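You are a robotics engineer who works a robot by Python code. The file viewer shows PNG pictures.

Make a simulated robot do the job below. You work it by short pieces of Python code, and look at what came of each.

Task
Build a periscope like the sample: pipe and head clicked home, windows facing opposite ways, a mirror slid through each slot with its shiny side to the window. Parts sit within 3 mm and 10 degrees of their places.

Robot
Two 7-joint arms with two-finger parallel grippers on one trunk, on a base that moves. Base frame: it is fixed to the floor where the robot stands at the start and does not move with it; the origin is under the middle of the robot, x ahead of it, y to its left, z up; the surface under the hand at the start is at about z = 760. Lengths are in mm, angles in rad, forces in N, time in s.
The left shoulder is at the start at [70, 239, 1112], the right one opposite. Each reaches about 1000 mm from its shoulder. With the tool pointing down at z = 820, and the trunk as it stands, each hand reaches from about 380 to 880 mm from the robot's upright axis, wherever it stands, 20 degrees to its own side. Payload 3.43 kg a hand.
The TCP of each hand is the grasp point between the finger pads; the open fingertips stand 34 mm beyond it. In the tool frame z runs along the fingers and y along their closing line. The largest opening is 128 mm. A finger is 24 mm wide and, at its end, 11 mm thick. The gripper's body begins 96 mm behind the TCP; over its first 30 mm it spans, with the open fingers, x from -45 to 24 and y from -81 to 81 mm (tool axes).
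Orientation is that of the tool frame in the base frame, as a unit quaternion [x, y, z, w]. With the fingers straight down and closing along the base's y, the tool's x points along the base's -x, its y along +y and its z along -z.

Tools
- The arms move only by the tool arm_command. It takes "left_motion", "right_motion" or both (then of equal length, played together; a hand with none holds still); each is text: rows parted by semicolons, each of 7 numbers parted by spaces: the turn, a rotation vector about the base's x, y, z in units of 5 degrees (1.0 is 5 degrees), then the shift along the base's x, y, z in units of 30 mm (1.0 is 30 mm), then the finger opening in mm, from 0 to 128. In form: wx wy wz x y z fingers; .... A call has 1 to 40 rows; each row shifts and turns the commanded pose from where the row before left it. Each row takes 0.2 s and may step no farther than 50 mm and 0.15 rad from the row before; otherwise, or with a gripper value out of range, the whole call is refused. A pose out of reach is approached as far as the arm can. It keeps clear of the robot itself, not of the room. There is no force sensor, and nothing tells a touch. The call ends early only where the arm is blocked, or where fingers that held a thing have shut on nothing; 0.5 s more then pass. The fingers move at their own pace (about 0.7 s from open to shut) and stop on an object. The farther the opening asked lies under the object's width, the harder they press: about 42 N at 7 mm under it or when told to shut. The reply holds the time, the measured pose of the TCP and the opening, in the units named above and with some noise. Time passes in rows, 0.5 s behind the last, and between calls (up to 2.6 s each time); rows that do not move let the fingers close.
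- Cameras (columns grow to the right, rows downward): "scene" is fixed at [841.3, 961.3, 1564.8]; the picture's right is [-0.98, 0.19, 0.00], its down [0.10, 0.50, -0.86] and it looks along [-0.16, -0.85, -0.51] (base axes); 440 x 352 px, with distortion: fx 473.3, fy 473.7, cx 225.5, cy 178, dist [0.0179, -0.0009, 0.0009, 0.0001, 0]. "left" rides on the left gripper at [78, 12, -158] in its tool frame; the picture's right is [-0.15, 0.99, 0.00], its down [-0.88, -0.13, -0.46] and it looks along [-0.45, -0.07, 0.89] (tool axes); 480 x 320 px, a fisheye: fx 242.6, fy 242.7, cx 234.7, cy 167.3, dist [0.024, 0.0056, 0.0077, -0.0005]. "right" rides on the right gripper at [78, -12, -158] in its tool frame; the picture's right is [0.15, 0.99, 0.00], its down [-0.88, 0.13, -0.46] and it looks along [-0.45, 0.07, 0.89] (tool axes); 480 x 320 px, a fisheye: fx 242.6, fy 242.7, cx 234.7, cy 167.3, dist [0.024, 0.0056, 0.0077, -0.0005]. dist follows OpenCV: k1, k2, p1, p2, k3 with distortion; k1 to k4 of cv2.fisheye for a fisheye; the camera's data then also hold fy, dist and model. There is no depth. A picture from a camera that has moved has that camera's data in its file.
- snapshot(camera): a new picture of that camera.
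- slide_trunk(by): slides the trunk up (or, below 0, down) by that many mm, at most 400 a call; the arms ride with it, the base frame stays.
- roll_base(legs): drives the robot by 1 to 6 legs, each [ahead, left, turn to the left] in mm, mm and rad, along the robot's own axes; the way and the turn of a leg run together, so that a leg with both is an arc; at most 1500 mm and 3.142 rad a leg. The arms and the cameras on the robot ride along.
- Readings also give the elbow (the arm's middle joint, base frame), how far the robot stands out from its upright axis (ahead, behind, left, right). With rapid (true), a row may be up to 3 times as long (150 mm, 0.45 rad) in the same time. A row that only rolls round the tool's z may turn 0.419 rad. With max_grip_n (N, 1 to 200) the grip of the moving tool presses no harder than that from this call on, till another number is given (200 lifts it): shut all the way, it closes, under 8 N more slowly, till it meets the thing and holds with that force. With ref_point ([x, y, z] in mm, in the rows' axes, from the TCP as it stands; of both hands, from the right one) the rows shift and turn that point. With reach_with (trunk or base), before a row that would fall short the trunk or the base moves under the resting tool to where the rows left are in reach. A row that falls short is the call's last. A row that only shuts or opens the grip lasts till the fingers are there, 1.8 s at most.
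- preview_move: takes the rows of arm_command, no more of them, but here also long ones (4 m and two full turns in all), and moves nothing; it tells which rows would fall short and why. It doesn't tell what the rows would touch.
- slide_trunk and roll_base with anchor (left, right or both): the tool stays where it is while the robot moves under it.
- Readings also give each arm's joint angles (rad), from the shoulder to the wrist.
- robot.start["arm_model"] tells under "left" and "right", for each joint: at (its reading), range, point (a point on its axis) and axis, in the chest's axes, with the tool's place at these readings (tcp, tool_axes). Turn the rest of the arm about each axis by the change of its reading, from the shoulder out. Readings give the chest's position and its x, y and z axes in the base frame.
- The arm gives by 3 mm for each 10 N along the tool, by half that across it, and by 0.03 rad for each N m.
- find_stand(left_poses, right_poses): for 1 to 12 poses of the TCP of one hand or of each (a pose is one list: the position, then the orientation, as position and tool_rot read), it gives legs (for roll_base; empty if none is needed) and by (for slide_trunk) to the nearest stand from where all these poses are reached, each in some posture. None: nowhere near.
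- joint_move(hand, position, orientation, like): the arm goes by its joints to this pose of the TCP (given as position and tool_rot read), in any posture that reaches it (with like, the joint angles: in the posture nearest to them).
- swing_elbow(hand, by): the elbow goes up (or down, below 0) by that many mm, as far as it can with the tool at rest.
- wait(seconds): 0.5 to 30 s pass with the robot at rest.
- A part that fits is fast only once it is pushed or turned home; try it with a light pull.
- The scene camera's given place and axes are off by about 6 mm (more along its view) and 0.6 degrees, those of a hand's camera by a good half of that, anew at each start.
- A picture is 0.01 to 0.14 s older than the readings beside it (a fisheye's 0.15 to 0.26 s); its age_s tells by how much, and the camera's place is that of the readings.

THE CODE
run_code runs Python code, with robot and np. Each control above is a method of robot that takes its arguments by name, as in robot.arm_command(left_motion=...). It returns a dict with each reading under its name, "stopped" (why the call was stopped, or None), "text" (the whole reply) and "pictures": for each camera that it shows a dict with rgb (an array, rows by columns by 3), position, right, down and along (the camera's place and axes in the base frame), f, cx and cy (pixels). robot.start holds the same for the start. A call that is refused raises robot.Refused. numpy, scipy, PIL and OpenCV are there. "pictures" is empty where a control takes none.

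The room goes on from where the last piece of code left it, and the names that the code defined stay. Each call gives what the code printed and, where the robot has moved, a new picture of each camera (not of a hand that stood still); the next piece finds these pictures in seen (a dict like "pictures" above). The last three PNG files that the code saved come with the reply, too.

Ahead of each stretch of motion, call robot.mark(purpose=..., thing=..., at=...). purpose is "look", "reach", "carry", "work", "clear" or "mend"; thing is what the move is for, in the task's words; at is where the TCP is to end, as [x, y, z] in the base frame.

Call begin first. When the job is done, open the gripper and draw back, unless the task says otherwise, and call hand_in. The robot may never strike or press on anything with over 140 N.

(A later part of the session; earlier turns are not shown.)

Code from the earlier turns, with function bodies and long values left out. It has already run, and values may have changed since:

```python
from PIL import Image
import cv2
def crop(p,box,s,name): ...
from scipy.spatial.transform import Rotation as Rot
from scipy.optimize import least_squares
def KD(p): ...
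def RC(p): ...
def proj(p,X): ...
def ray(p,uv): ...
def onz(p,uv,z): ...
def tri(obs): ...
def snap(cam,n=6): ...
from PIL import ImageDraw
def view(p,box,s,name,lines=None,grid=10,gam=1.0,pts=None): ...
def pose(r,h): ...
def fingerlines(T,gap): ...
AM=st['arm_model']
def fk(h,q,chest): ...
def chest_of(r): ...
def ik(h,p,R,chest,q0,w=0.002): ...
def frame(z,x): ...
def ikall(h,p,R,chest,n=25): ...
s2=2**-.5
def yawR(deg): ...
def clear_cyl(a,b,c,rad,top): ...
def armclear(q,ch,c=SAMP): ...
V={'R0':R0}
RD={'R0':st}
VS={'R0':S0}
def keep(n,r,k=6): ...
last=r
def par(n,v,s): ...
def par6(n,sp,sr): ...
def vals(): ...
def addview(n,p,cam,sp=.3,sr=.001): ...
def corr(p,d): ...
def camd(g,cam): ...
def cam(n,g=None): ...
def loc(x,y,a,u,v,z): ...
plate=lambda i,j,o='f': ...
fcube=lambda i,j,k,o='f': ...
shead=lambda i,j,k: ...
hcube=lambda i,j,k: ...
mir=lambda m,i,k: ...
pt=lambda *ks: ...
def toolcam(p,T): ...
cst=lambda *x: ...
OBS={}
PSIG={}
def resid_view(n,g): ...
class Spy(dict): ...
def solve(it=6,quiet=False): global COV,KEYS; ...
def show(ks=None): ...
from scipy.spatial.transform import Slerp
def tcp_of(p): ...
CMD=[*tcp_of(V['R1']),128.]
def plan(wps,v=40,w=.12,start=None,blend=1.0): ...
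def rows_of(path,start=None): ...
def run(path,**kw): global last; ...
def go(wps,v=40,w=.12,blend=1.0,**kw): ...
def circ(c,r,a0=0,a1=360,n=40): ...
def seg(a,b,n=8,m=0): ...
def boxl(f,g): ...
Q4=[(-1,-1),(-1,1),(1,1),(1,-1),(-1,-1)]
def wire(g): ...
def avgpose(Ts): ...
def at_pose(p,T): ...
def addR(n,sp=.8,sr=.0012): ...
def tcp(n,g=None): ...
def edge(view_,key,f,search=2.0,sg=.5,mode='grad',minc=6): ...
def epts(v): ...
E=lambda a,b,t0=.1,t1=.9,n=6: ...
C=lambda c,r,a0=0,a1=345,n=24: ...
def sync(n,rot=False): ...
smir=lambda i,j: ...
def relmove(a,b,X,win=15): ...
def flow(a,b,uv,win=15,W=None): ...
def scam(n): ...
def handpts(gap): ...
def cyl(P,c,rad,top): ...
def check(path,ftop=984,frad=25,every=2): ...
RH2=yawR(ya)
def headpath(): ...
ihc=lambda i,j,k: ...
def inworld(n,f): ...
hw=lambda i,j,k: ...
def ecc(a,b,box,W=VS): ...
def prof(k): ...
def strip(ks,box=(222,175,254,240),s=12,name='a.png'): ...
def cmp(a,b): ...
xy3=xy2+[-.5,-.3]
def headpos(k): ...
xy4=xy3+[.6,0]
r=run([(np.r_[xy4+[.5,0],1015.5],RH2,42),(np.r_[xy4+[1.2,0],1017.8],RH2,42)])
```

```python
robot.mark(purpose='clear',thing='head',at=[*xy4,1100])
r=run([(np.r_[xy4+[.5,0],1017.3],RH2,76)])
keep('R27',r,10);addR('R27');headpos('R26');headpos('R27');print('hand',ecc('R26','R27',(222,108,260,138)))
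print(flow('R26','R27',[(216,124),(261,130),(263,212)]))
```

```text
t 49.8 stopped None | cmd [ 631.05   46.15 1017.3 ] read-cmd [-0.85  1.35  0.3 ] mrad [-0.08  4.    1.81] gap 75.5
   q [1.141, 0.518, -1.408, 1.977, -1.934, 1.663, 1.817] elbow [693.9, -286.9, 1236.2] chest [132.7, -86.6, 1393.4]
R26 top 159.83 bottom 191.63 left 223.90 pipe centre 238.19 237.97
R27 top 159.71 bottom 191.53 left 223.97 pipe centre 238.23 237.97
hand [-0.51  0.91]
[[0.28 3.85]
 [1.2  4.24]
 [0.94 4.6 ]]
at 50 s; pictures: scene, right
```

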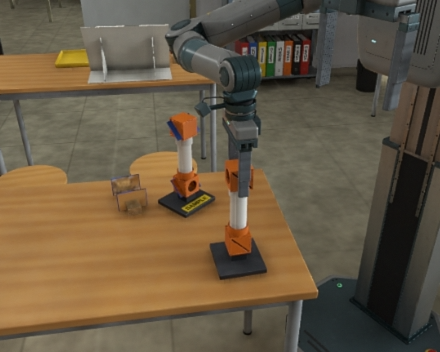

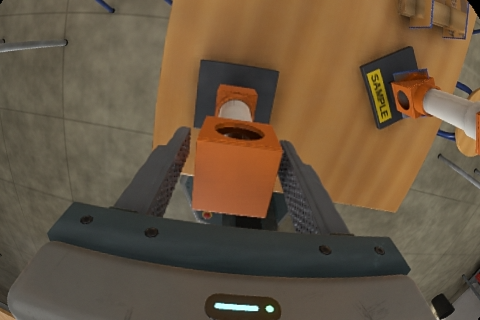

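```python
par('kx',630,3);par('ky',46,3);par('ka',.04,.03);par('kz',1037,2)
kcube=lambda i,j,k:(lambda g:loc(g['kx'],g['ky'],g['ka'],i*g['a']/2,j*g['ay']/2,g['kz']+(k-1)*g['ah']/2))
v='R27'
for it in range(3):
    sr=3 if it==0 else 1.5
    edge(v,'p2',E(plate(1,-1),plate(1,1)),sr);edge(v,'p3',E(plate(-1,-1),plate(1,-1),.25,.9),sr);edge(v,'p4',E(plate(-1,1),plate(1,1),.25,.9),sr)
    edge(v,'c1',E(fcube(1,-1,-1),fcube(1,1,-1)),sr);edge(v,'c2',E(fcube(1,-1,1),fcube(-1,-1,1),.1,.6,4),sr);edge(v,'c3',E(fcube(1,1,1),fcube(-1,1,1),.1,.5,4),sr)
    edge(v,'s1',E(plate(1,1,'s'),plate(1,-1,'s'),.05,.25,3));edge(v,'s2',E(plate(-1,-1,'s'),plate(1,-1,'s'),.05,.35,3))
    edge(v,'h1',E(kcube(1,-1,1),kcube(-1,-1,1)),sr,minc=4);edge(v,'h2',E(kcube(1,1,1),kcube(-1,1,1)),sr,minc=4);edge(v,'h3',E(kcube(-1,-1,1),kcube(-1,1,1)),sr,minc=4);edge(v,'h4',E(kcube(1,-1,-1),kcube(1,1,-1)),sr)
    edge(v,'h5',E(kcube(1,-1,-1),kcube(1,-1,1),n=4),sr);edge(v,'h6',E(kcube(1,1,-1),kcube(1,1,1),n=4),sr)
    solve(2,it<2)
show('kx ky ka kz fx fy fa fz m2x m2y m2a mz ml mw')
g=vals();sync('R27')
d2=np.array([np.cos(g['m2a']),np.sin(g['m2a']),0]);RM2=frame((0,0,-1),d2);pm2=np.array([g['m2x'],g['m2y'],822])-d2*(g['ml']/2-.5);print(pm2)
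path=plan([(np.r_[CMD[0][:2],1105],RH2,76),((740,-20,1105),RH2,60),((875,-170,1030),yawR(-174),50),(pm2+[12,20,125],RM2,40),(pm2+[0,0,70],RM2,36)],blend=.9)
check(path,1037,38,1)
```

```text
no edge h4
{'S': 0.49, 'L0': 0.6, 'R0': 0.79, 'R1': 0.69, 'L1': 0.68, 'TR': 0.85, 'TL': 0.88, 'R2': 0.71, 'R3': 0.62, 'R4': 0.57, 'TR4': 0.83, 'R9': 0.97, 'R10': 0.6, 'R11': 0.55, 'R12': 0.63, 'TR12': 0.88, 'SR12': 0.72, 'R13': 0.53, 'R14': 0.52, 'R27': 0.57}
kx 628.6±0.5; ky 45.3±0.4; ka 0.0435±0.0054; kz 1037.2±0.8; fx 630.3±0.4; fy 45.7±0.4; fa 0.0393±0.0026; fz 825.6±0.7; m2x 904.6±0.8; m2y -320.0±0.9; m2a 0.1821±0.0091; mz 823.8±0.9; ml 85.5±0.3; mw 60.3±0.4
[ 863.05 -327.67  822.  ]
0 [ 631.   46. 1034.] err 0.0 margin 0.33 elbow [ 698. -284. 1245.] forearm axis to sample/own 204 229 hand 193 1
1 [ 631.   46. 1066.] err 0.0 margin 0.29 elbow [ 704. -281. 1261.] forearm axis to sample/own 221 258 hand 202 1
2 [ 640.   41. 1095.] err 0.0 margin 0.26 elbow [ 709. -286. 1279.] forearm axis to sample/own 238 286 hand 198 24
3 [ 665.   26. 1105.] err 0.0 margin 0.26 elbow [ 710. -305. 1289.] forearm axis to sample/own 248 299 hand 181 34
4 [ 699.    5. 1105.] err 0.0 margin 0.28 elbow [ 709. -330. 1294.] forearm axis to sample/own 256 305 hand 159 38
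5 [ 731.  -17. 1103.] err 0.0 margin 0.3 elbow [ 707. -351. 1298.] forearm axis to sample/own 263 312 hand 139 61
6 [ 759.  -42. 1094.] err 0.0 margin 0.32 elbow [ 702. -373. 1299.] forearm axis to sample/own 265 315 hand 115 89
7 [ 784.  -69. 1080.] err 0.0 margin 0.36 elbow [ 696. -395. 1298.] forearm axis to sample/own 263 319 hand 94 121
8 [ 809.  -97. 1067.] err 0.0 margin 0.4 elbow [ 690. -413. 1296.] forearm axis to sample/own 258 326 hand 82 156
9 [ 834. -124. 1053.] err 0.0 margin 0.43 elbow [ 684. -427. 1295.] forearm axis to sample/own 251 339 hand 79 179
10 [ 858. -152. 1039.] err 0.0 margin 0.47 elbow [ 679. -438. 1294.] forearm axis to sample/own 242 354 hand 85 200
11 [ 872. -182. 1022.] err 0.0 margin 0.51 elbow [ 672. -452. 1292.] forearm axis to sample/own 232 368 hand 91 219
12 [ 875. -215. 1003.] err 0.0 margin 0.56 elbow [ 661. -472. 1289.] forearm axis to sample/own 217 378 hand 82 236
13 [ 875. -249.  982.] err 0.0 margin 0.62 elbow [ 649. -491. 1286.] forearm axis to sample/own 202 389 hand 65 255
14 [ 875. -282.  962.] err 0.0 margin 0.67 elbow [ 638. -508. 1284.] forearm axis to sample/own 189 404 hand 50 279
15 [ 872. -308.  935.] err 0.0 margin 0.74 elbow [ 629. -518. 1278.] forearm axis to sample/own 172 413 hand 38 298
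16 [ 867. -322.  908.] err 0.0 margin 0.8 elbow [ 624. -521. 1270.] forearm axis to sample/own 154 413 hand 33 307
17 [ 863. -328.  892.] err 0.0 margin 0.83 elbow [ 622. -521. 1264.] forearm axis to sample/own 143 412 hand 30 310
[ 0.93  1.09 -1.35  1.4  -1.81  1.18  0.6 ] every row is in reach
at 50 s; pictures: scene
```

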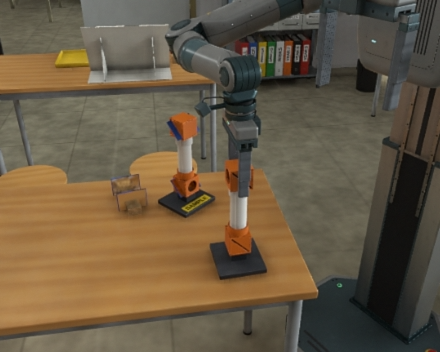

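```python
view(cam('R27'),(175,50,300,225),6,'c.png',lines=boxl(kcube,g),gam=.7,pts=epts('R27'))
robot.mark(purpose='reach',thing='mirror',at=(pm2+[0,0,70]).tolist())
r=run(path);keep('R28',r);addR('R28')
view(cam('R28'),(100,30,330,200),6,'a.png',lines=wire(vals())[12:-3],gam=.7,grid=20)
view(cam('R28'),(120,35,270,150),9,'b.png',gam=.7)
```

```text
t 54.7 stopped None | cmd [ 863.05 -327.67  892.  ] read-cmd [-0.15 -0.33  0.8 ] mrad [-0.55  5.97 -1.91] gap 36.1
   q [0.93, 1.096, -1.344, 1.421, -1.81, 1.189, 0.604] elbow [616.9, -524.5, 1264.0] chest [132.1, -88.4, 1393.3]
at 55 s; pictures: scene, right, c.png, a.png, b.png
```

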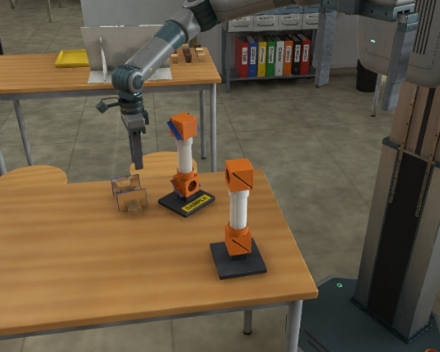

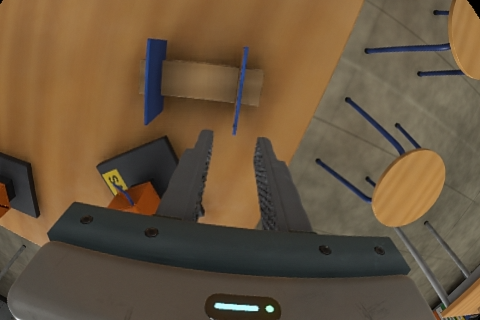

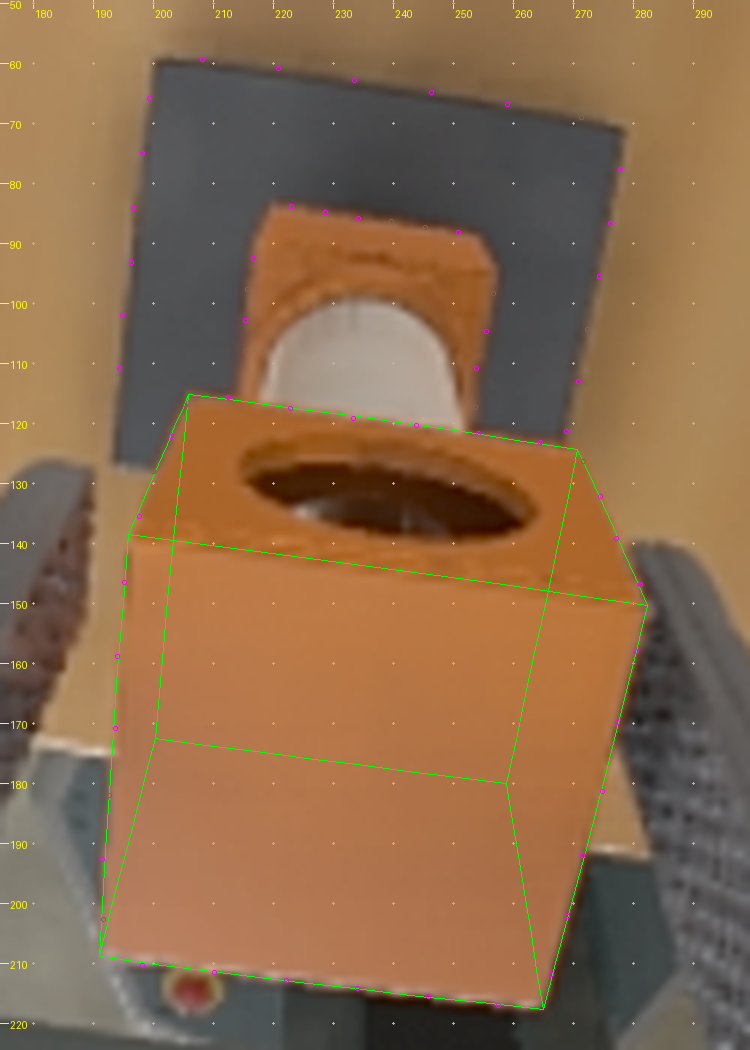

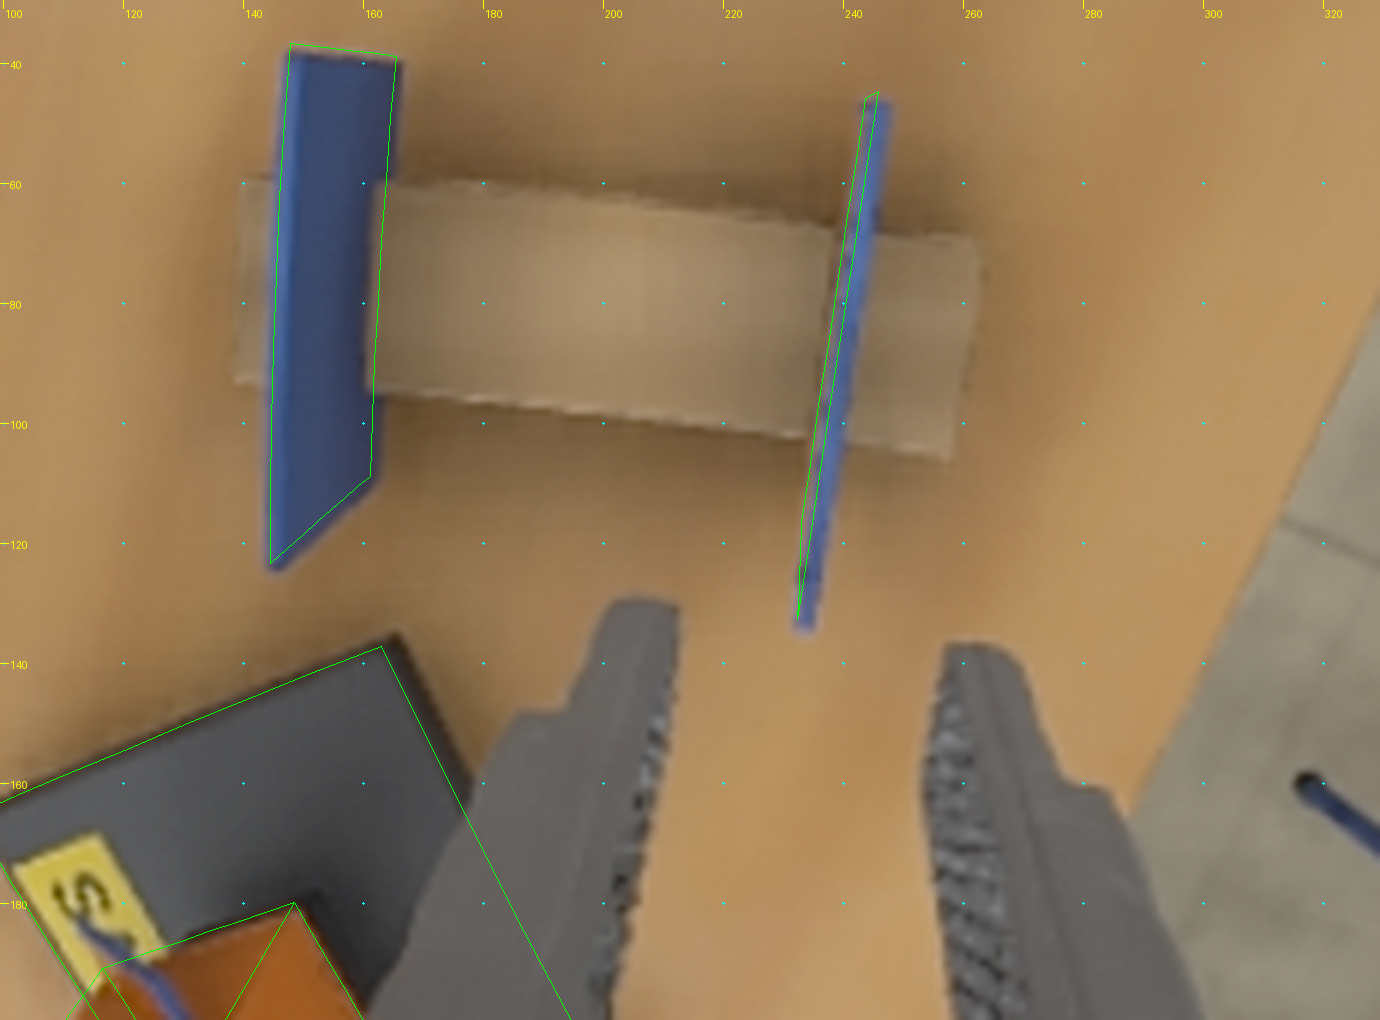

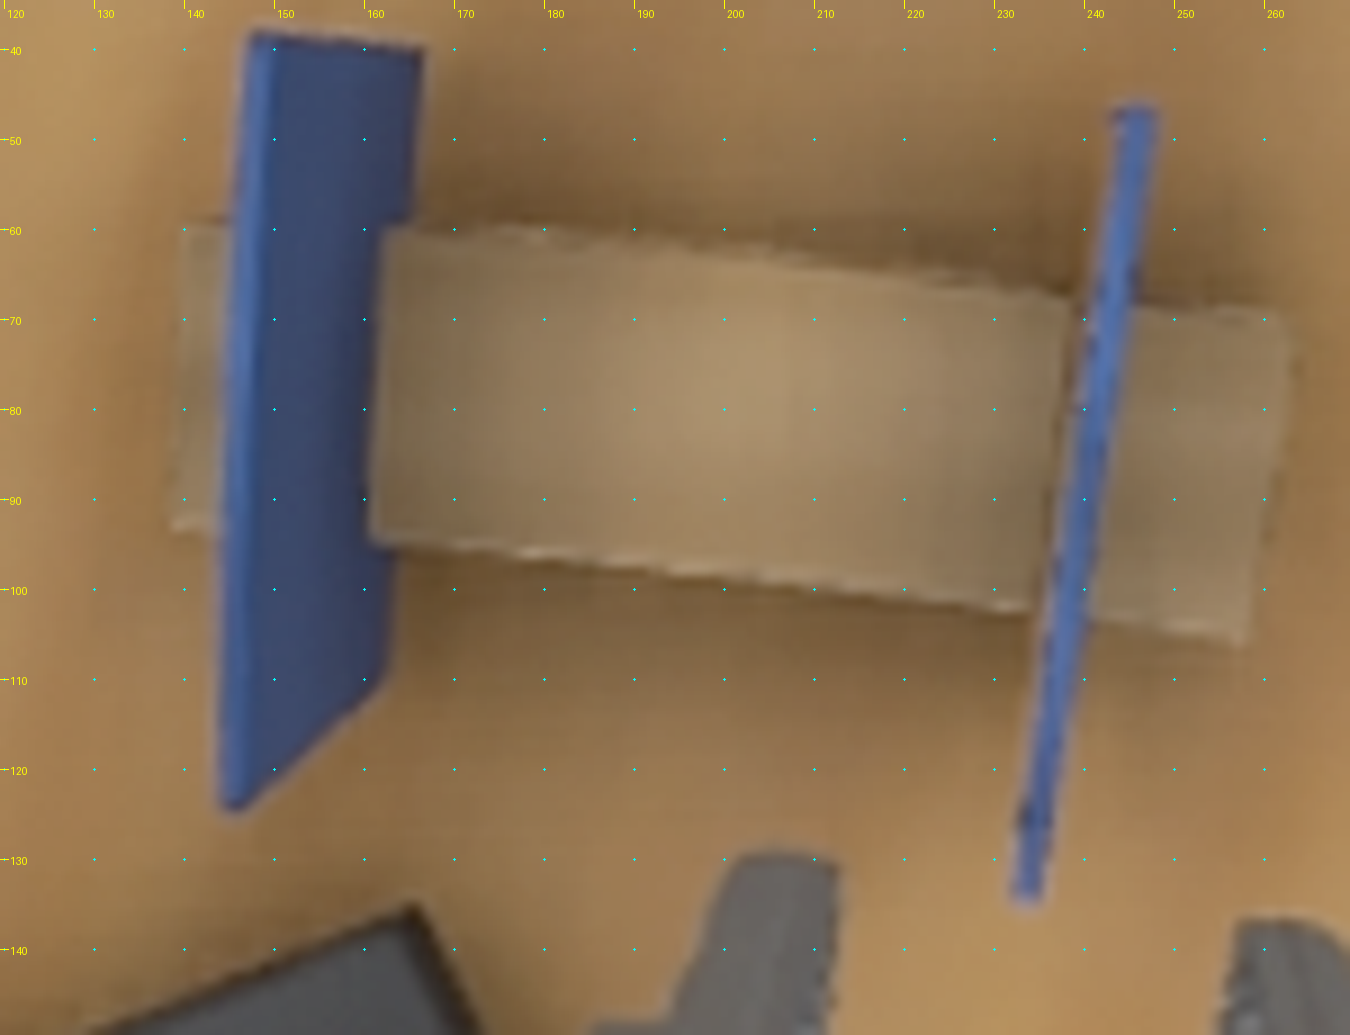

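```python
OBS['R28']=[(mir('m2',1,1),(246.2,45.9)),(mir('m2',-1,1),(233.5,134.9)),(mir('m1',1,1),(148.4,37.7)),(mir('m1',-1,1),(145.2,125.1)),(plate(1,1,'s'),(163.7,138.2)),(fcube(1,1,-1,'s'),(149,181))]
solve(3);show('m1x m1y m1a m2x m2y m2a mz ml mw kx ky cR0 cR1 cR2 cR3 cR4 cR5');g=vals();T=tcp('R28');print(T[0],Rot.from_matrix(T[1]@RM2.T).as_rotvec()*1e3)
headpos('R28')
def rect(c,o,ex,ey,half=(36,36),s=10):
    xs=np.arange(-half[0],half[0],1/s);ys=np.arange(half[1],-half[1],-1/s);X,Y=np.meshgrid(xs,ys)
    uv=proj(c,o+X.reshape(-1,1)*ex+Y.reshape(-1,1)*ey).astype(np.float32).reshape(*X.shape,2)
    im=cv2.remap(c['rgb'],uv[...,0],uv[...,1],cv2.INTER_LANCZOS4);return (255*(im/255.)**.7).astype(np.uint8)
def slotpic(c,o,a,side,sl=1):
    ex=np.array([np.cos(a),np.sin(a),0]);ey=np.array([-np.sin(a),np.cos(a),0])
    im=Image.fromarray(rect(c,np.array(o)+side*27*ey,ex*sl,np.array([0,0,1.]),s=6));d=ImageDraw.Draw(im);P=lambda x,y:((x+36)*6,(36-y)*6)
    d.line([P(27*i,27*j) for i,j in Q4],fill=(0,255,0));d.line([P(s2*(31*i-2.2*j),s2*(31*i+2.2*j)) for i,j in Q4],fill=(0,255,255));return np.array(im)
VS['now']=snap('scene',16)
F=pt('fx','fy','fz')(g);Kc=pt('kx','ky','kz')(g)-[0,0,27]
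Image.fromarray(np.vstack([np.hstack([slotpic(scam('now'),F,g['fa'],1),slotpic(scam('now'),Kc,g['ka'],1),slotpic(cam('S'),pt('hx','hy','hz')(g)-[0,0,27],g['ha'],1,-1)]),np.hstack([slotpic(cam('R2'),F,g['fa'],-1),slotpic(cam('R3'),F,g['fa'],-1),slotpic(cam('L0'),F,g['fa'],1)])])).save('a.png')
```

```text
{'S': 0.5, 'L0': 0.6, 'R0': 0.8, 'R1': 0.7, 'L1': 0.68, 'TR': 0.95, 'TL': 0.87, 'R2': 0.71, 'R3': 0.62, 'R4': 0.56, 'TR4': 0.83, 'R9': 0.97, 'R10': 0.61, 'R11': 0.55, 'R12': 0.62, 'TR12': 0.88, 'SR12': 0.71, 'R13': 0.53, 'R14': 0.52, 'R27': 0.57, 'R28': 0.41}
m1x 886.7±0.5; m1y -232.0±0.5; m1a 0.1892±0.0050; m2x 904.1±0.6; m2y -320.4±0.7; m2a 0.1859±0.0066; mz 824.0±0.7; ml 85.6±0.3; mw 60.4±0.4; kx 628.6±0.5; ky 45.2±0.4; cR0 2.2±0.3; cR1 0.4±0.3; cR2 -0.1±0.5; cR3 0.0002±0.0010; cR4 -0.0037±0.0010; cR5 0.0021±0.0014
[ 863.38 -328.51  892.08] [ 0.44  3.98 -1.36]
R28 top 159.62 bottom 191.59 left 223.97 pipe centre 238.23 237.98
at 55 s; pictures: a.png
```

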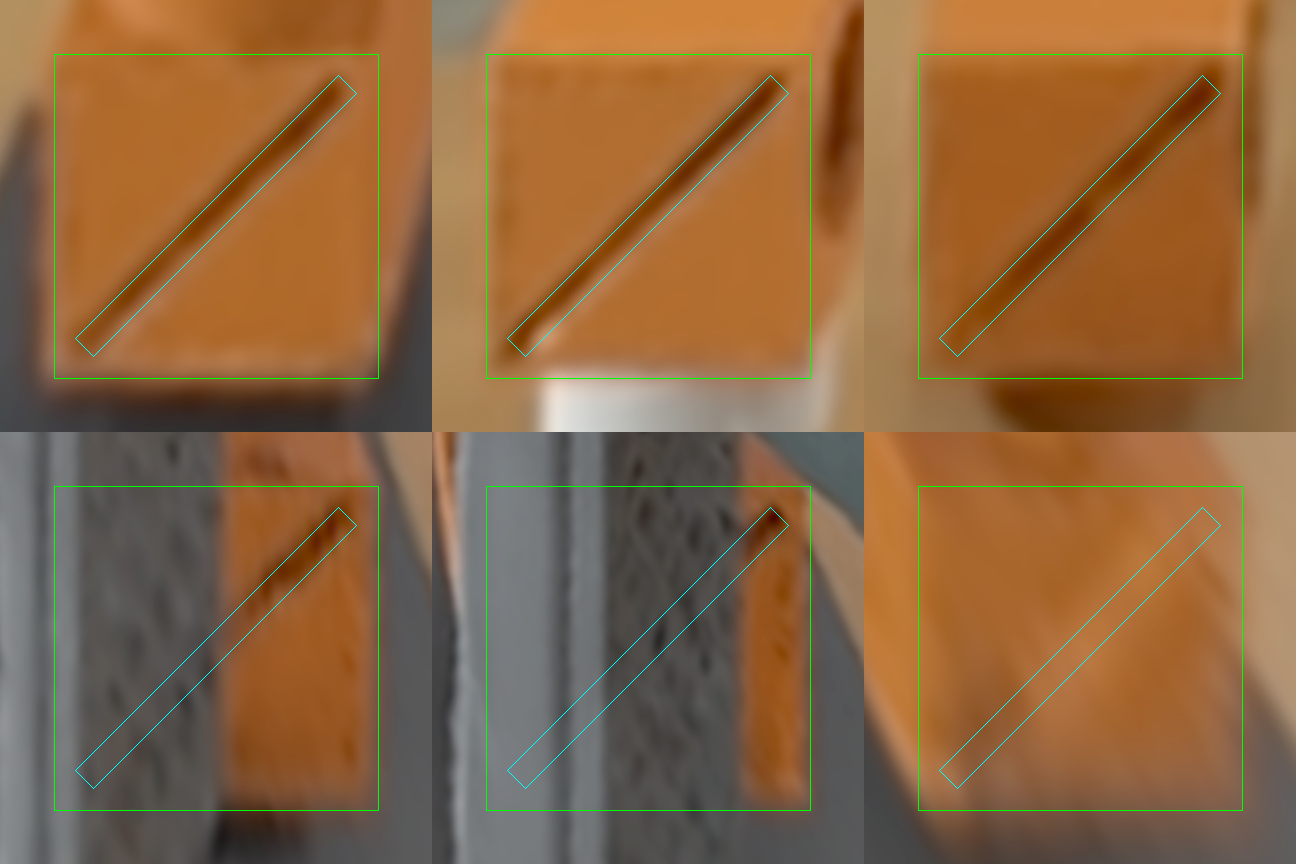

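```python
sync('R28')
d2=np.array([np.cos(g['m2a']),np.sin(g['m2a']),0]);RM2=frame((0,0,-1),d2);pm2=np.array([g['m2x'],g['m2y'],821])-d2*(g['ml']/2-.3);print(pm2)
RM2c=Rot.from_rotvec([0,-.003,0]).as_matrix()@RM2
robot.mark(purpose='reach',thing='mirror',at=pm2.tolist())
r=go([(pm2+[0,0,40],RM2c,28),(pm2,RM2c,20)],v=22)
keep('R29',r);addR('R29')
view(cam('R29'),(60,15,300,200),6,'a.png',lines=wire(vals())[24:-3],gam=.7,grid=10)
view(cam('R29'),(215,30,275,80),14,'b.png',gam=.7)
view(cam('R29'),(200,115,260,175),14,'c.png',gam=.7)
```

```text
[ 862.33 -328.3   821.  ]
t 56.2 stopped None | cmd [ 862.33 -328.3   821.  ] read-cmd [-0.53 -0.2   2.8 ] mrad [-0.19  4.99  2.25] gap 21.3
   q [0.846, 1.005, -1.354, 1.265, -1.827, 1.075, 0.543] elbow [618.4, -502.7, 1228.1] chest [132.1, -88.3, 1393.4]
at 56 s; pictures: scene, right, a.png, b.png, c.png
```

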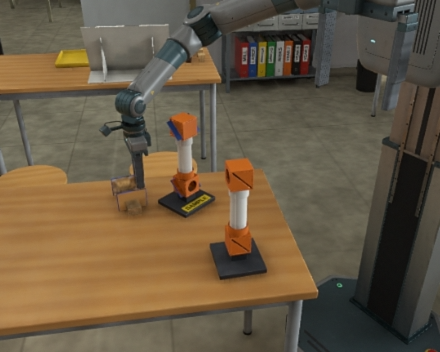

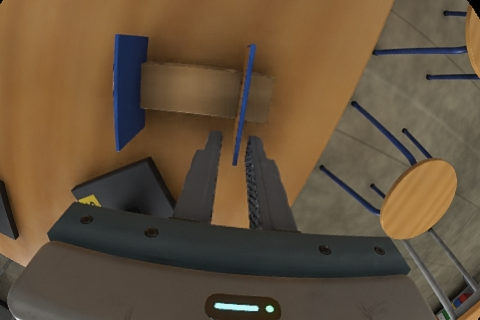

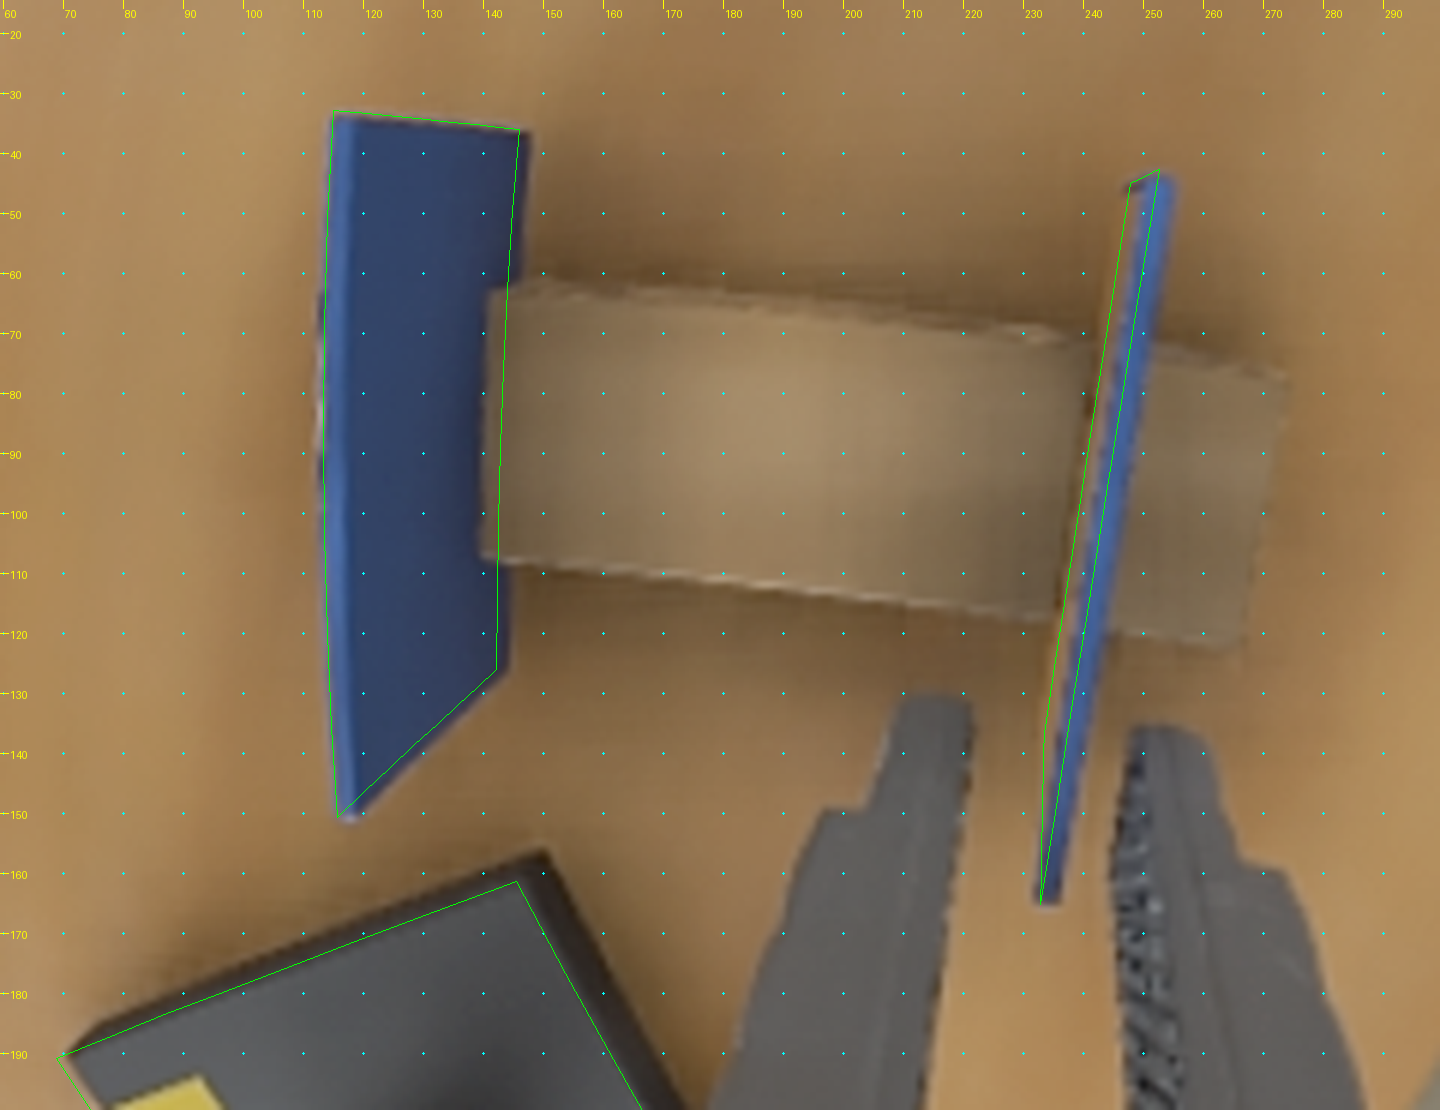

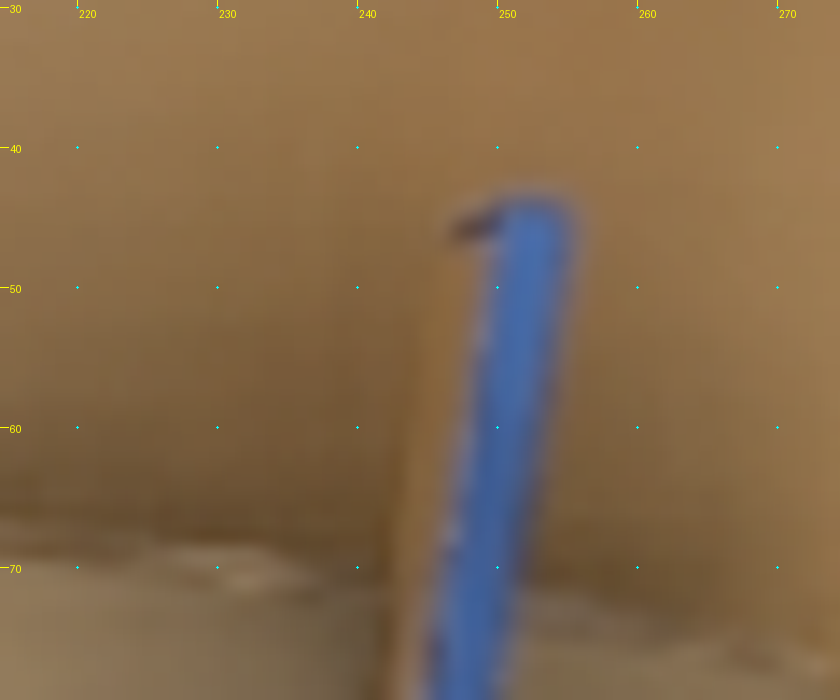

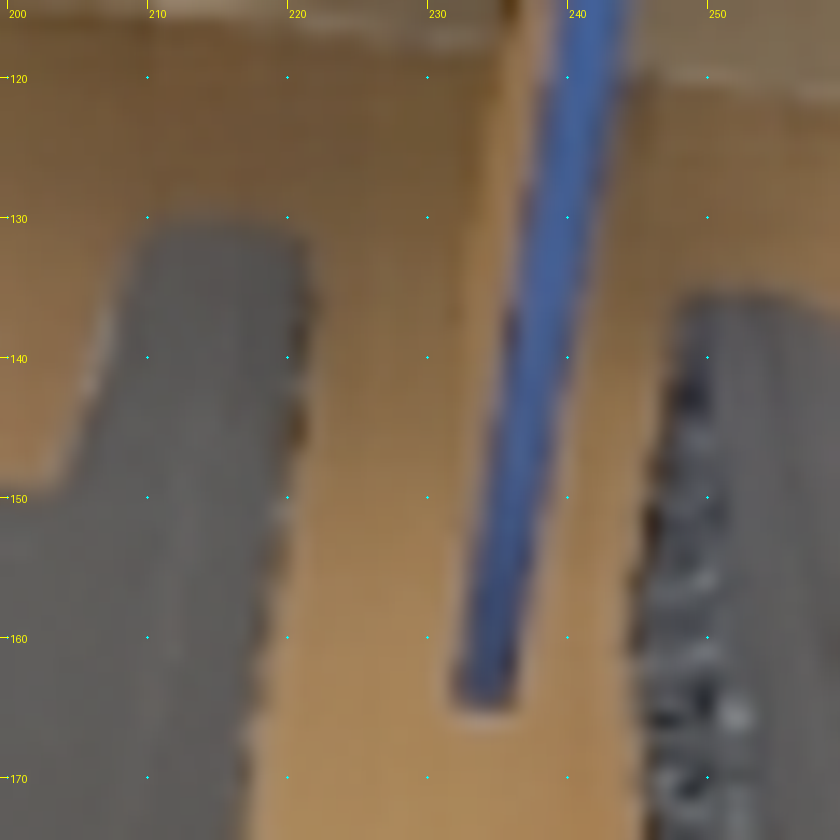

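```python
mirf=lambda m,i,k,s:(lambda g:loc(g[m+'x'],g[m+'y'],g[m+'a'],i*g['ml']/2,s*1.5,g['mz']+(k-1)*g['mw']/2))
OBS['R29']=[(mir('m2',1,1),(252.8,43.4)),(mir('m2',-1,1),(233.9,165.4)),(mir('m1',1,1),(116.8,33.5)),(mir('m1',-1,1),(117.2,151.3)),(mirf('m1',1,-1,-1),(148.4,36.4)),(mirf('m1',-1,-1,-1),(144.3,126.3)),(plate(1,1,'s'),(146.5,161)),(plate(-1,1,'s'),(70.3,190.3))]
PSIG['R29']=PSIG['R28']=.4
solve(3);show('m1x m1y m1a m2x m2y m2a mz ml mw cR0 cR1 cR2 cR3 cR4 cR5');g=vals();T=tcp('R29');print(T[0],Rot.from_matrix(T[1]@RM2.T).as_rotvec()*1e3)
print([T[1].T@(mir('m2',i,k)(g)-T[0]) for i,k in Q4[:4]])
sync('R29');d2=np.array([np.cos(g['m2a']),np.sin(g['m2a']),0]);pm2=np.array([g['m2x'],g['m2y'],T[0][2]])-d2*(g['ml']/2-.3);print(pm2)
def slotframe(c,a):
    ex=np.array([np.cos(a),np.sin(a),0]);d=np.array([-np.sin(a),np.cos(a),0]);u=(ex+[0,0,1])*s2
    return np.array(c),frame(-u,d)
F,RF=slotframe(pt('fx','fy','fz')(g),g['fa'])
ppre=F+RF@[-(27+85.3+18),0,-28.5];print(ppre)
def sl(Ra,Rb,t): return Slerp([0,1],Rot.from_matrix([Ra,Rb]))(t).as_matrix()
def m2path(): return plan([(pm2+[0,0,45],RM2c,0),(pm2+[15,25,105],RM2c,0),((890,-190,935),sl(RM2,RF,.3),0),((825,-100,915),sl(RM2,RF,.65),0),(ppre+[60,0,25],sl(RM2,RF,.92),0),(ppre,RF,0)],v=30,w=.13,blend=.9)
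check(m2path(),1037,38,1)
```

```text
{'S': 0.49, 'L0': 0.6, 'R0': 0.8, 'R1': 0.7, 'L1': 0.68, 'TR': 1.01, 'TL': 0.87, 'R2': 0.7, 'R3': 0.62, 'R4': 0.56, 'TR4': 0.83, 'R9': 0.97, 'R10': 0.63, 'R11': 0.57, 'R12': 0.62, 'TR12': 0.88, 'SR12': 0.71, 'R13': 0.53, 'R14': 0.52, 'R27': 0.57, 'R28': 0.37, 'R29': 0.53}
m1x 886.7±0.4; m1y -232.3±0.4; m1a 0.1881±0.0034; m2x 904.0±0.5; m2y -320.6±0.5; m2a 0.1907±0.0037; mz 823.9±0.7; ml 85.8±0.2; mw 60.3±0.3; cR0 2.2±0.3; cR1 0.3±0.3; cR2 -0.2±0.5; cR3 0.0000±0.0010; cR4 -0.0039±0.0010; cR5 0.0023±0.0013
[ 862.49 -328.07  823.63] [0.58 2.2  1.78]
[array([-0.59,  0.61, 60.08]), array([-0.71,  0.56, -0.26]), array([85.06,  0.3 , -0.44]), array([85.18,  0.36, 59.91])]
[ 862.18 -328.69  823.63]
[655.32 -83.78 845.6 ]
0 [ 862. -328.  837.] err 0.0 margin 0.91 elbow [ 622. -504. 1234.] forearm axis to sample/own 114 403 hand 29 310
1 [ 863. -327.  860.] err 0.0 margin 0.87 elbow [ 622. -511. 1245.] forearm axis to sample/own 124 405 hand 29 309
2 [ 867. -321.  887.] err 0.0 margin 0.82 elbow [ 624. -515. 1257.] forearm axis to sample/own 139 406 hand 32 306
3 [ 873. -309.  912.] err 0.0 margin 0.77 elbow [ 629. -513. 1265.] forearm axis to sample/own 156 407 hand 39 299
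4 [ 878. -290.  927.] err 0.0 margin 0.73 elbow [ 637. -502. 1267.] forearm axis to sample/own 168 405 hand 45 289
5 [ 882. -263.  931.] err 0.0 margin 0.69 elbow [ 649. -480. 1262.] forearm axis to sample/own 173 401 hand 53 277
6 [ 885. -234.  933.] err 0.0 margin 0.64 elbow [ 660. -454. 1256.] forearm axis to sample/own 174 396 hand 64 265
7 [ 887. -205.  934.] err 0.0 margin 0.6 elbow [ 671. -426. 1251.] forearm axis to sample/own 174 390 hand 76 254
8 [ 882. -181.  932.] err 0.0 margin 0.55 elbow [ 677. -402. 1245.] forearm axis to sample/own 168 379 hand 83 242
9 [ 868. -160.  928.] err 0.0 margin 0.51 elbow [ 680. -384. 1238.] forearm axis to sample/own 160 364 hand 83 229
10 [ 853. -139.  924.] err 0.0 margin 0.47 elbow [ 682. -365. 1231.] forearm axis to sample/own 150 348 hand 85 213
11 [ 839. -119.  919.] err 0.0 margin 0.43 elbow [ 684. -343. 1224.] forearm axis to sample/own 142 329 hand 89 196
12 [ 820. -103.  913.] err 0.0 margin 0.39 elbow [ 683. -326. 1217.] forearm axis to sample/own 131 311 hand 90 175
13 [796. -96. 903.] err 0.0 margin 0.37 elbow [ 679. -323. 1207.] forearm axis to sample/own 117 293 hand 84 150
14 [769. -92. 892.] err 0.0 margin 0.36 elbow [ 673. -323. 1196.] forearm axis to sample/own 101 274 hand 75 127
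15 [743. -88. 882.] err 0.0 margin 0.34 elbow [ 668. -321. 1185.] forearm axis to sample/own 85 255 hand 70 107
16 [716. -85. 871.] err 0.0 margin 0.33 elbow [ 662. -319. 1175.] forearm axis to sample/own 69 234 hand 68 91
17 [689. -84. 860.] err 0.0 margin 0.34 elbow [ 655. -324. 1165.] forearm axis to sample/own 54 214 hand 67 82
18 [667. -84. 851.] err 0.0 margin 0.35 elbow [ 649. -328. 1157.] forearm axis to sample/own 42 199 hand 67 75
19 [655. -84. 846.] err 0.0 margin 0.35 elbow [ 646. -330. 1152.] forearm axis to sample/own 35 189 hand 68 65
[ 0.86  0.56 -1.33  1.15 -1.41  1.65 -0.66] every row is in reach
at 56 s; pictures: scene
```

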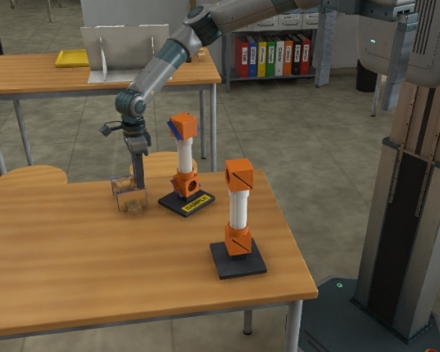

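```python
SP=np.concatenate(boxl(shead,g)+[seg(smir(*a)(g),smir(*b)(g))+[0,0,g['shz']-27-g['fz']] for a,b in zip(Q4,Q4[1:])])
def segd(a,b,P):
    t=np.clip((P-a)@(b-a)/((b-a)@(b-a)),0,1);d=np.linalg.norm(P-a-t[:,None]*(b-a),axis=1);return d.min()
def ik_el(p,R,ch,q0,ez):
    rg=np.array(AM['right']['range'])
    def f(q):
        a,b,J=fk('right',q,ch);return np.r_[(a-p)/100,Rot.from_matrix(b@R.T).as_rotvec(),(J[3][2]-ez)/1000]
    return least_squares(f,q0,bounds=(rg[:,0],rg[:,1])).x
ch=chest_of(last)
for off in(-130,-122,-42):
    q=np.array([0.86,0.56,-1.33,1.15,-1.41,1.65,-0.66])
    for ez in(1150,1180,1210,1240,1270):
        q=ik_el(F+RF@[off,0,-30],RF,ch,q,ez);J=fk('right',q,ch)[2];print(off,J[3].round(0),q,int(segd(J[3],J[5],SP)),int(segd(J[4],J[5],SP)))
q=np.array(RD['R11']['right_joint angles']);J=fk('right',q,chest_of(RD['R11']))[2];c=scam('R11')
ax=(J[5]-J[4])/np.linalg.norm(J[5]-J[4]);nn=np.cross(ax,J[4]-c['position']);nn/=np.linalg.norm(nn)
view(c,(90,10,260,200),6,'a.png',lines=[seg(J[4]-ax*110+nn*o,J[5]+nn*o) for o in(-45,0,45)],grid=0)
```

```text
-130 [ 644. -330. 1150.] [ 0.85  0.56 -1.31  1.14 -1.43  1.67 -0.66] 42 36
-130 [ 664. -325. 1180.] [ 0.97  0.57 -1.56  1.14 -1.26  1.55 -0.68] 58 56
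-130 [ 681. -313. 1210.] [ 1.09  0.56 -1.8   1.14 -1.09  1.43 -0.73] 74 75
-130 [ 695. -293. 1240.] [ 1.2   0.52 -2.05  1.14 -0.9   1.32 -0.8 ] 90 93
-130 [ 706. -264. 1270.] [ 1.31  0.46 -2.32  1.14 -0.67  1.21 -0.91] 106 110
-122 [ 645. -323. 1150.] [ 0.86  0.54 -1.32  1.13 -1.42  1.66 -0.65] 45 38
-122 [ 665. -318. 1180.] [ 0.98  0.56 -1.56  1.13 -1.26  1.54 -0.68] 60 58
-122 [ 682. -305. 1210.] [ 1.09  0.54 -1.81  1.13 -1.08  1.43 -0.73] 77 78
-122 [ 696. -286. 1240.] [ 1.2   0.51 -2.06  1.13 -0.89  1.32 -0.8 ] 94 97
-122 [ 706. -256. 1270.] [ 1.31  0.44 -2.33  1.13 -0.65  1.21 -0.91] 110 115
-42 [ 647. -246. 1150.] [ 0.92  0.37 -1.36  0.97 -1.4   1.65 -0.64] 85 67
-42 [ 666. -240. 1180.] [ 1.03  0.38 -1.63  0.97 -1.19  1.53 -0.67] 100 89
-42 [ 680. -226. 1210.] [ 1.13  0.36 -1.89  0.97 -0.98  1.42 -0.73] 120 116
-42 [ 689. -204. 1240.] [ 1.24  0.31 -2.17  0.97 -0.73  1.31 -0.82] 142 143
-42 [ 692. -169. 1270.] [ 1.34  0.22 -2.48  0.97 -0.42  1.22 -0.97] 167 171
at 56 s; pictures: a.png
```

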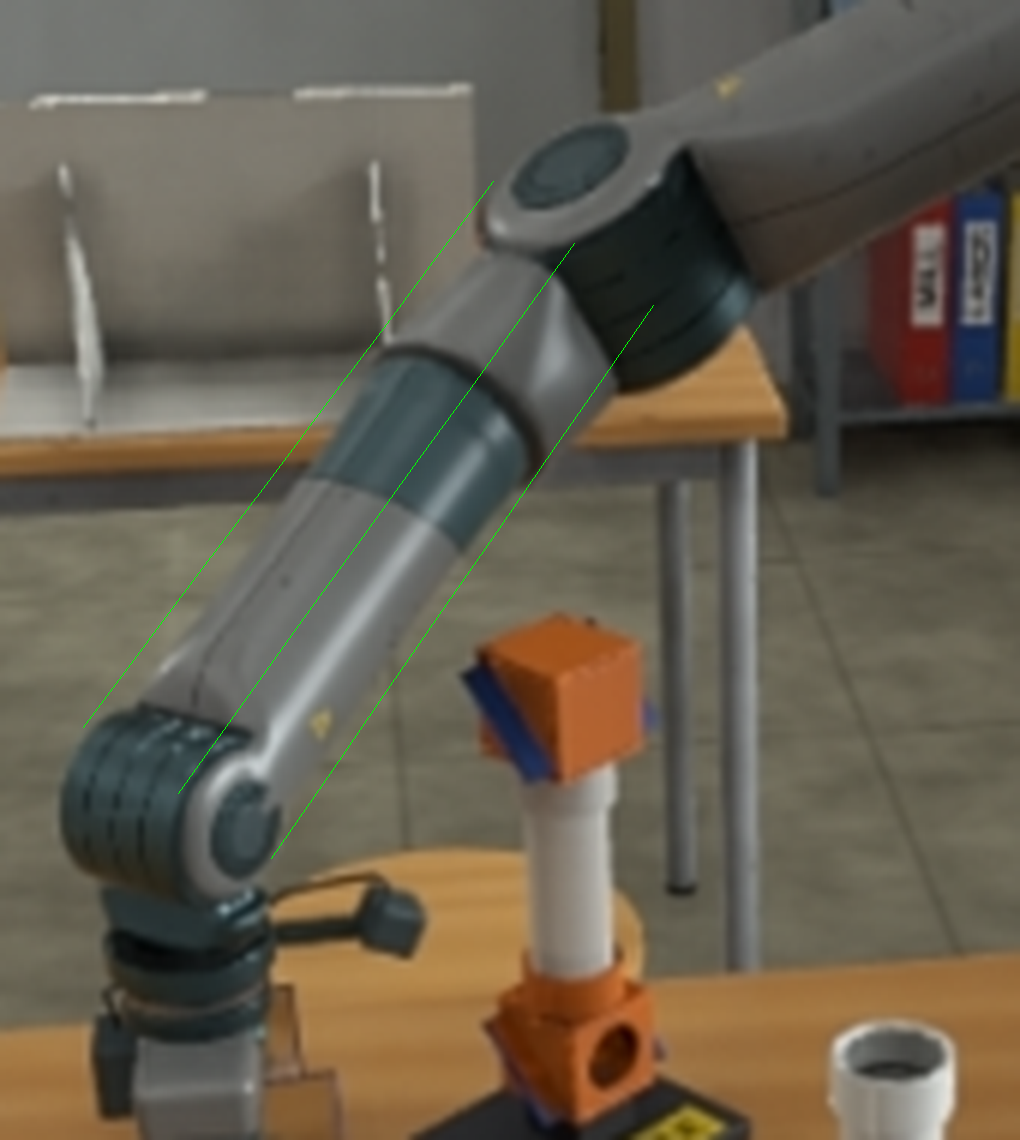

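```python
r=run([(pm2,RM2c,11),(pm2,RM2c,0)])
keep('R30',r);addR('R30')
if 0.5<r['right_finger_gap']<6:
    robot.mark(purpose='carry',thing='mirror',at=ppre.tolist())
    pmid=np.array([790,-88,890.]);Rmid=sl(RM2,RF,.8)
    r=go([(pm2+[0,0,45],RM2c,0),(pm2+[15,25,105],RM2c,0),((890,-190,935),sl(RM2,RF,.3),0),((840,-105,915),sl(RM2,RF,.62),0),(pmid,Rmid,0)],v=30,w=.13,blend=.9)
    r=robot.swing_elbow(hand='right',by=95);last=r;print(r['text'])
    keep('R31',r);addR('R31')
    view(cam('R31'),(0,0,300,200),5,'a.png',lines=wire(vals())[:12]+wire(vals())[48:-3]+boxl(kcube,g),gam=.7,grid=20)
    Image.fromarray(np.hstack([np.array(Image.fromarray(V[k]['rgb']).crop((210,30,275,180)).resize((65*7,150*7),Image.LANCZOS)) for k in('R29','R30','R31')])).save('b.png')
```

```text
t 57.0 stopped None | cmd [ 862.18 -328.69  823.63] read-cmd [-0.08 -0.81 -1.03] mrad [0.19 1.01 0.26] gap 2.2
   q [0.843, 1.009, -1.356, 1.272, -1.833, 1.07, 0.548] elbow [621.1, -502.2, 1230.5] chest [132.2, -88.3, 1393.3]
t 61.2 stopped None | cmd [790. -88. 890.] read-cmd [-0.9  0.5 -0.6] mrad [-1.1   1.73 -1.77] gap 1.9
   q [1.028, 0.524, -1.318, 0.834, -1.419, 1.677, -0.606] elbow [678.1, -299.3, 1200.0] chest [132.0, -86.4, 1392.3]
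time_s: 63.5
left_position: [495.3, 282.2, 1320.0]
left_tool_rot: [-0.222, 0.975, 0.0, -0.001]
left_finger_gap: 128.0
left_joint angles: [1.564, 0.641, -1.061, 2.077, -1.316, 2.011, -1.651]
left_elbow: [311.3, 521.1, 1407.6]
right_position: [790.8, -88.5, 888.7]
right_tool_rot: [0.755, 0.574, -0.23, -0.221]
right_finger_gap: 1.9
right_joint angles: [1.388, 0.433, -2.386, 0.836, -0.538, 1.326, -0.84]
right_elbow: [713.8, -253.4, 1295.9]
trunk travel left (down, up): [-873.0, 67.0]
robot x, y, heading: [123.1, -87.1, 0.448]
stands out: [775.0, 299.0, 555.0, 481.0]
chest position: [132.1, -86.1, 1392.1]
chest axes: [[0.9019, 0.4319, -0.0047], [-0.4319, 0.9019, 0.0], [0.0042, 0.002, 1.0]]
at 63 s; pictures: scene, right, a.png, b.png
```

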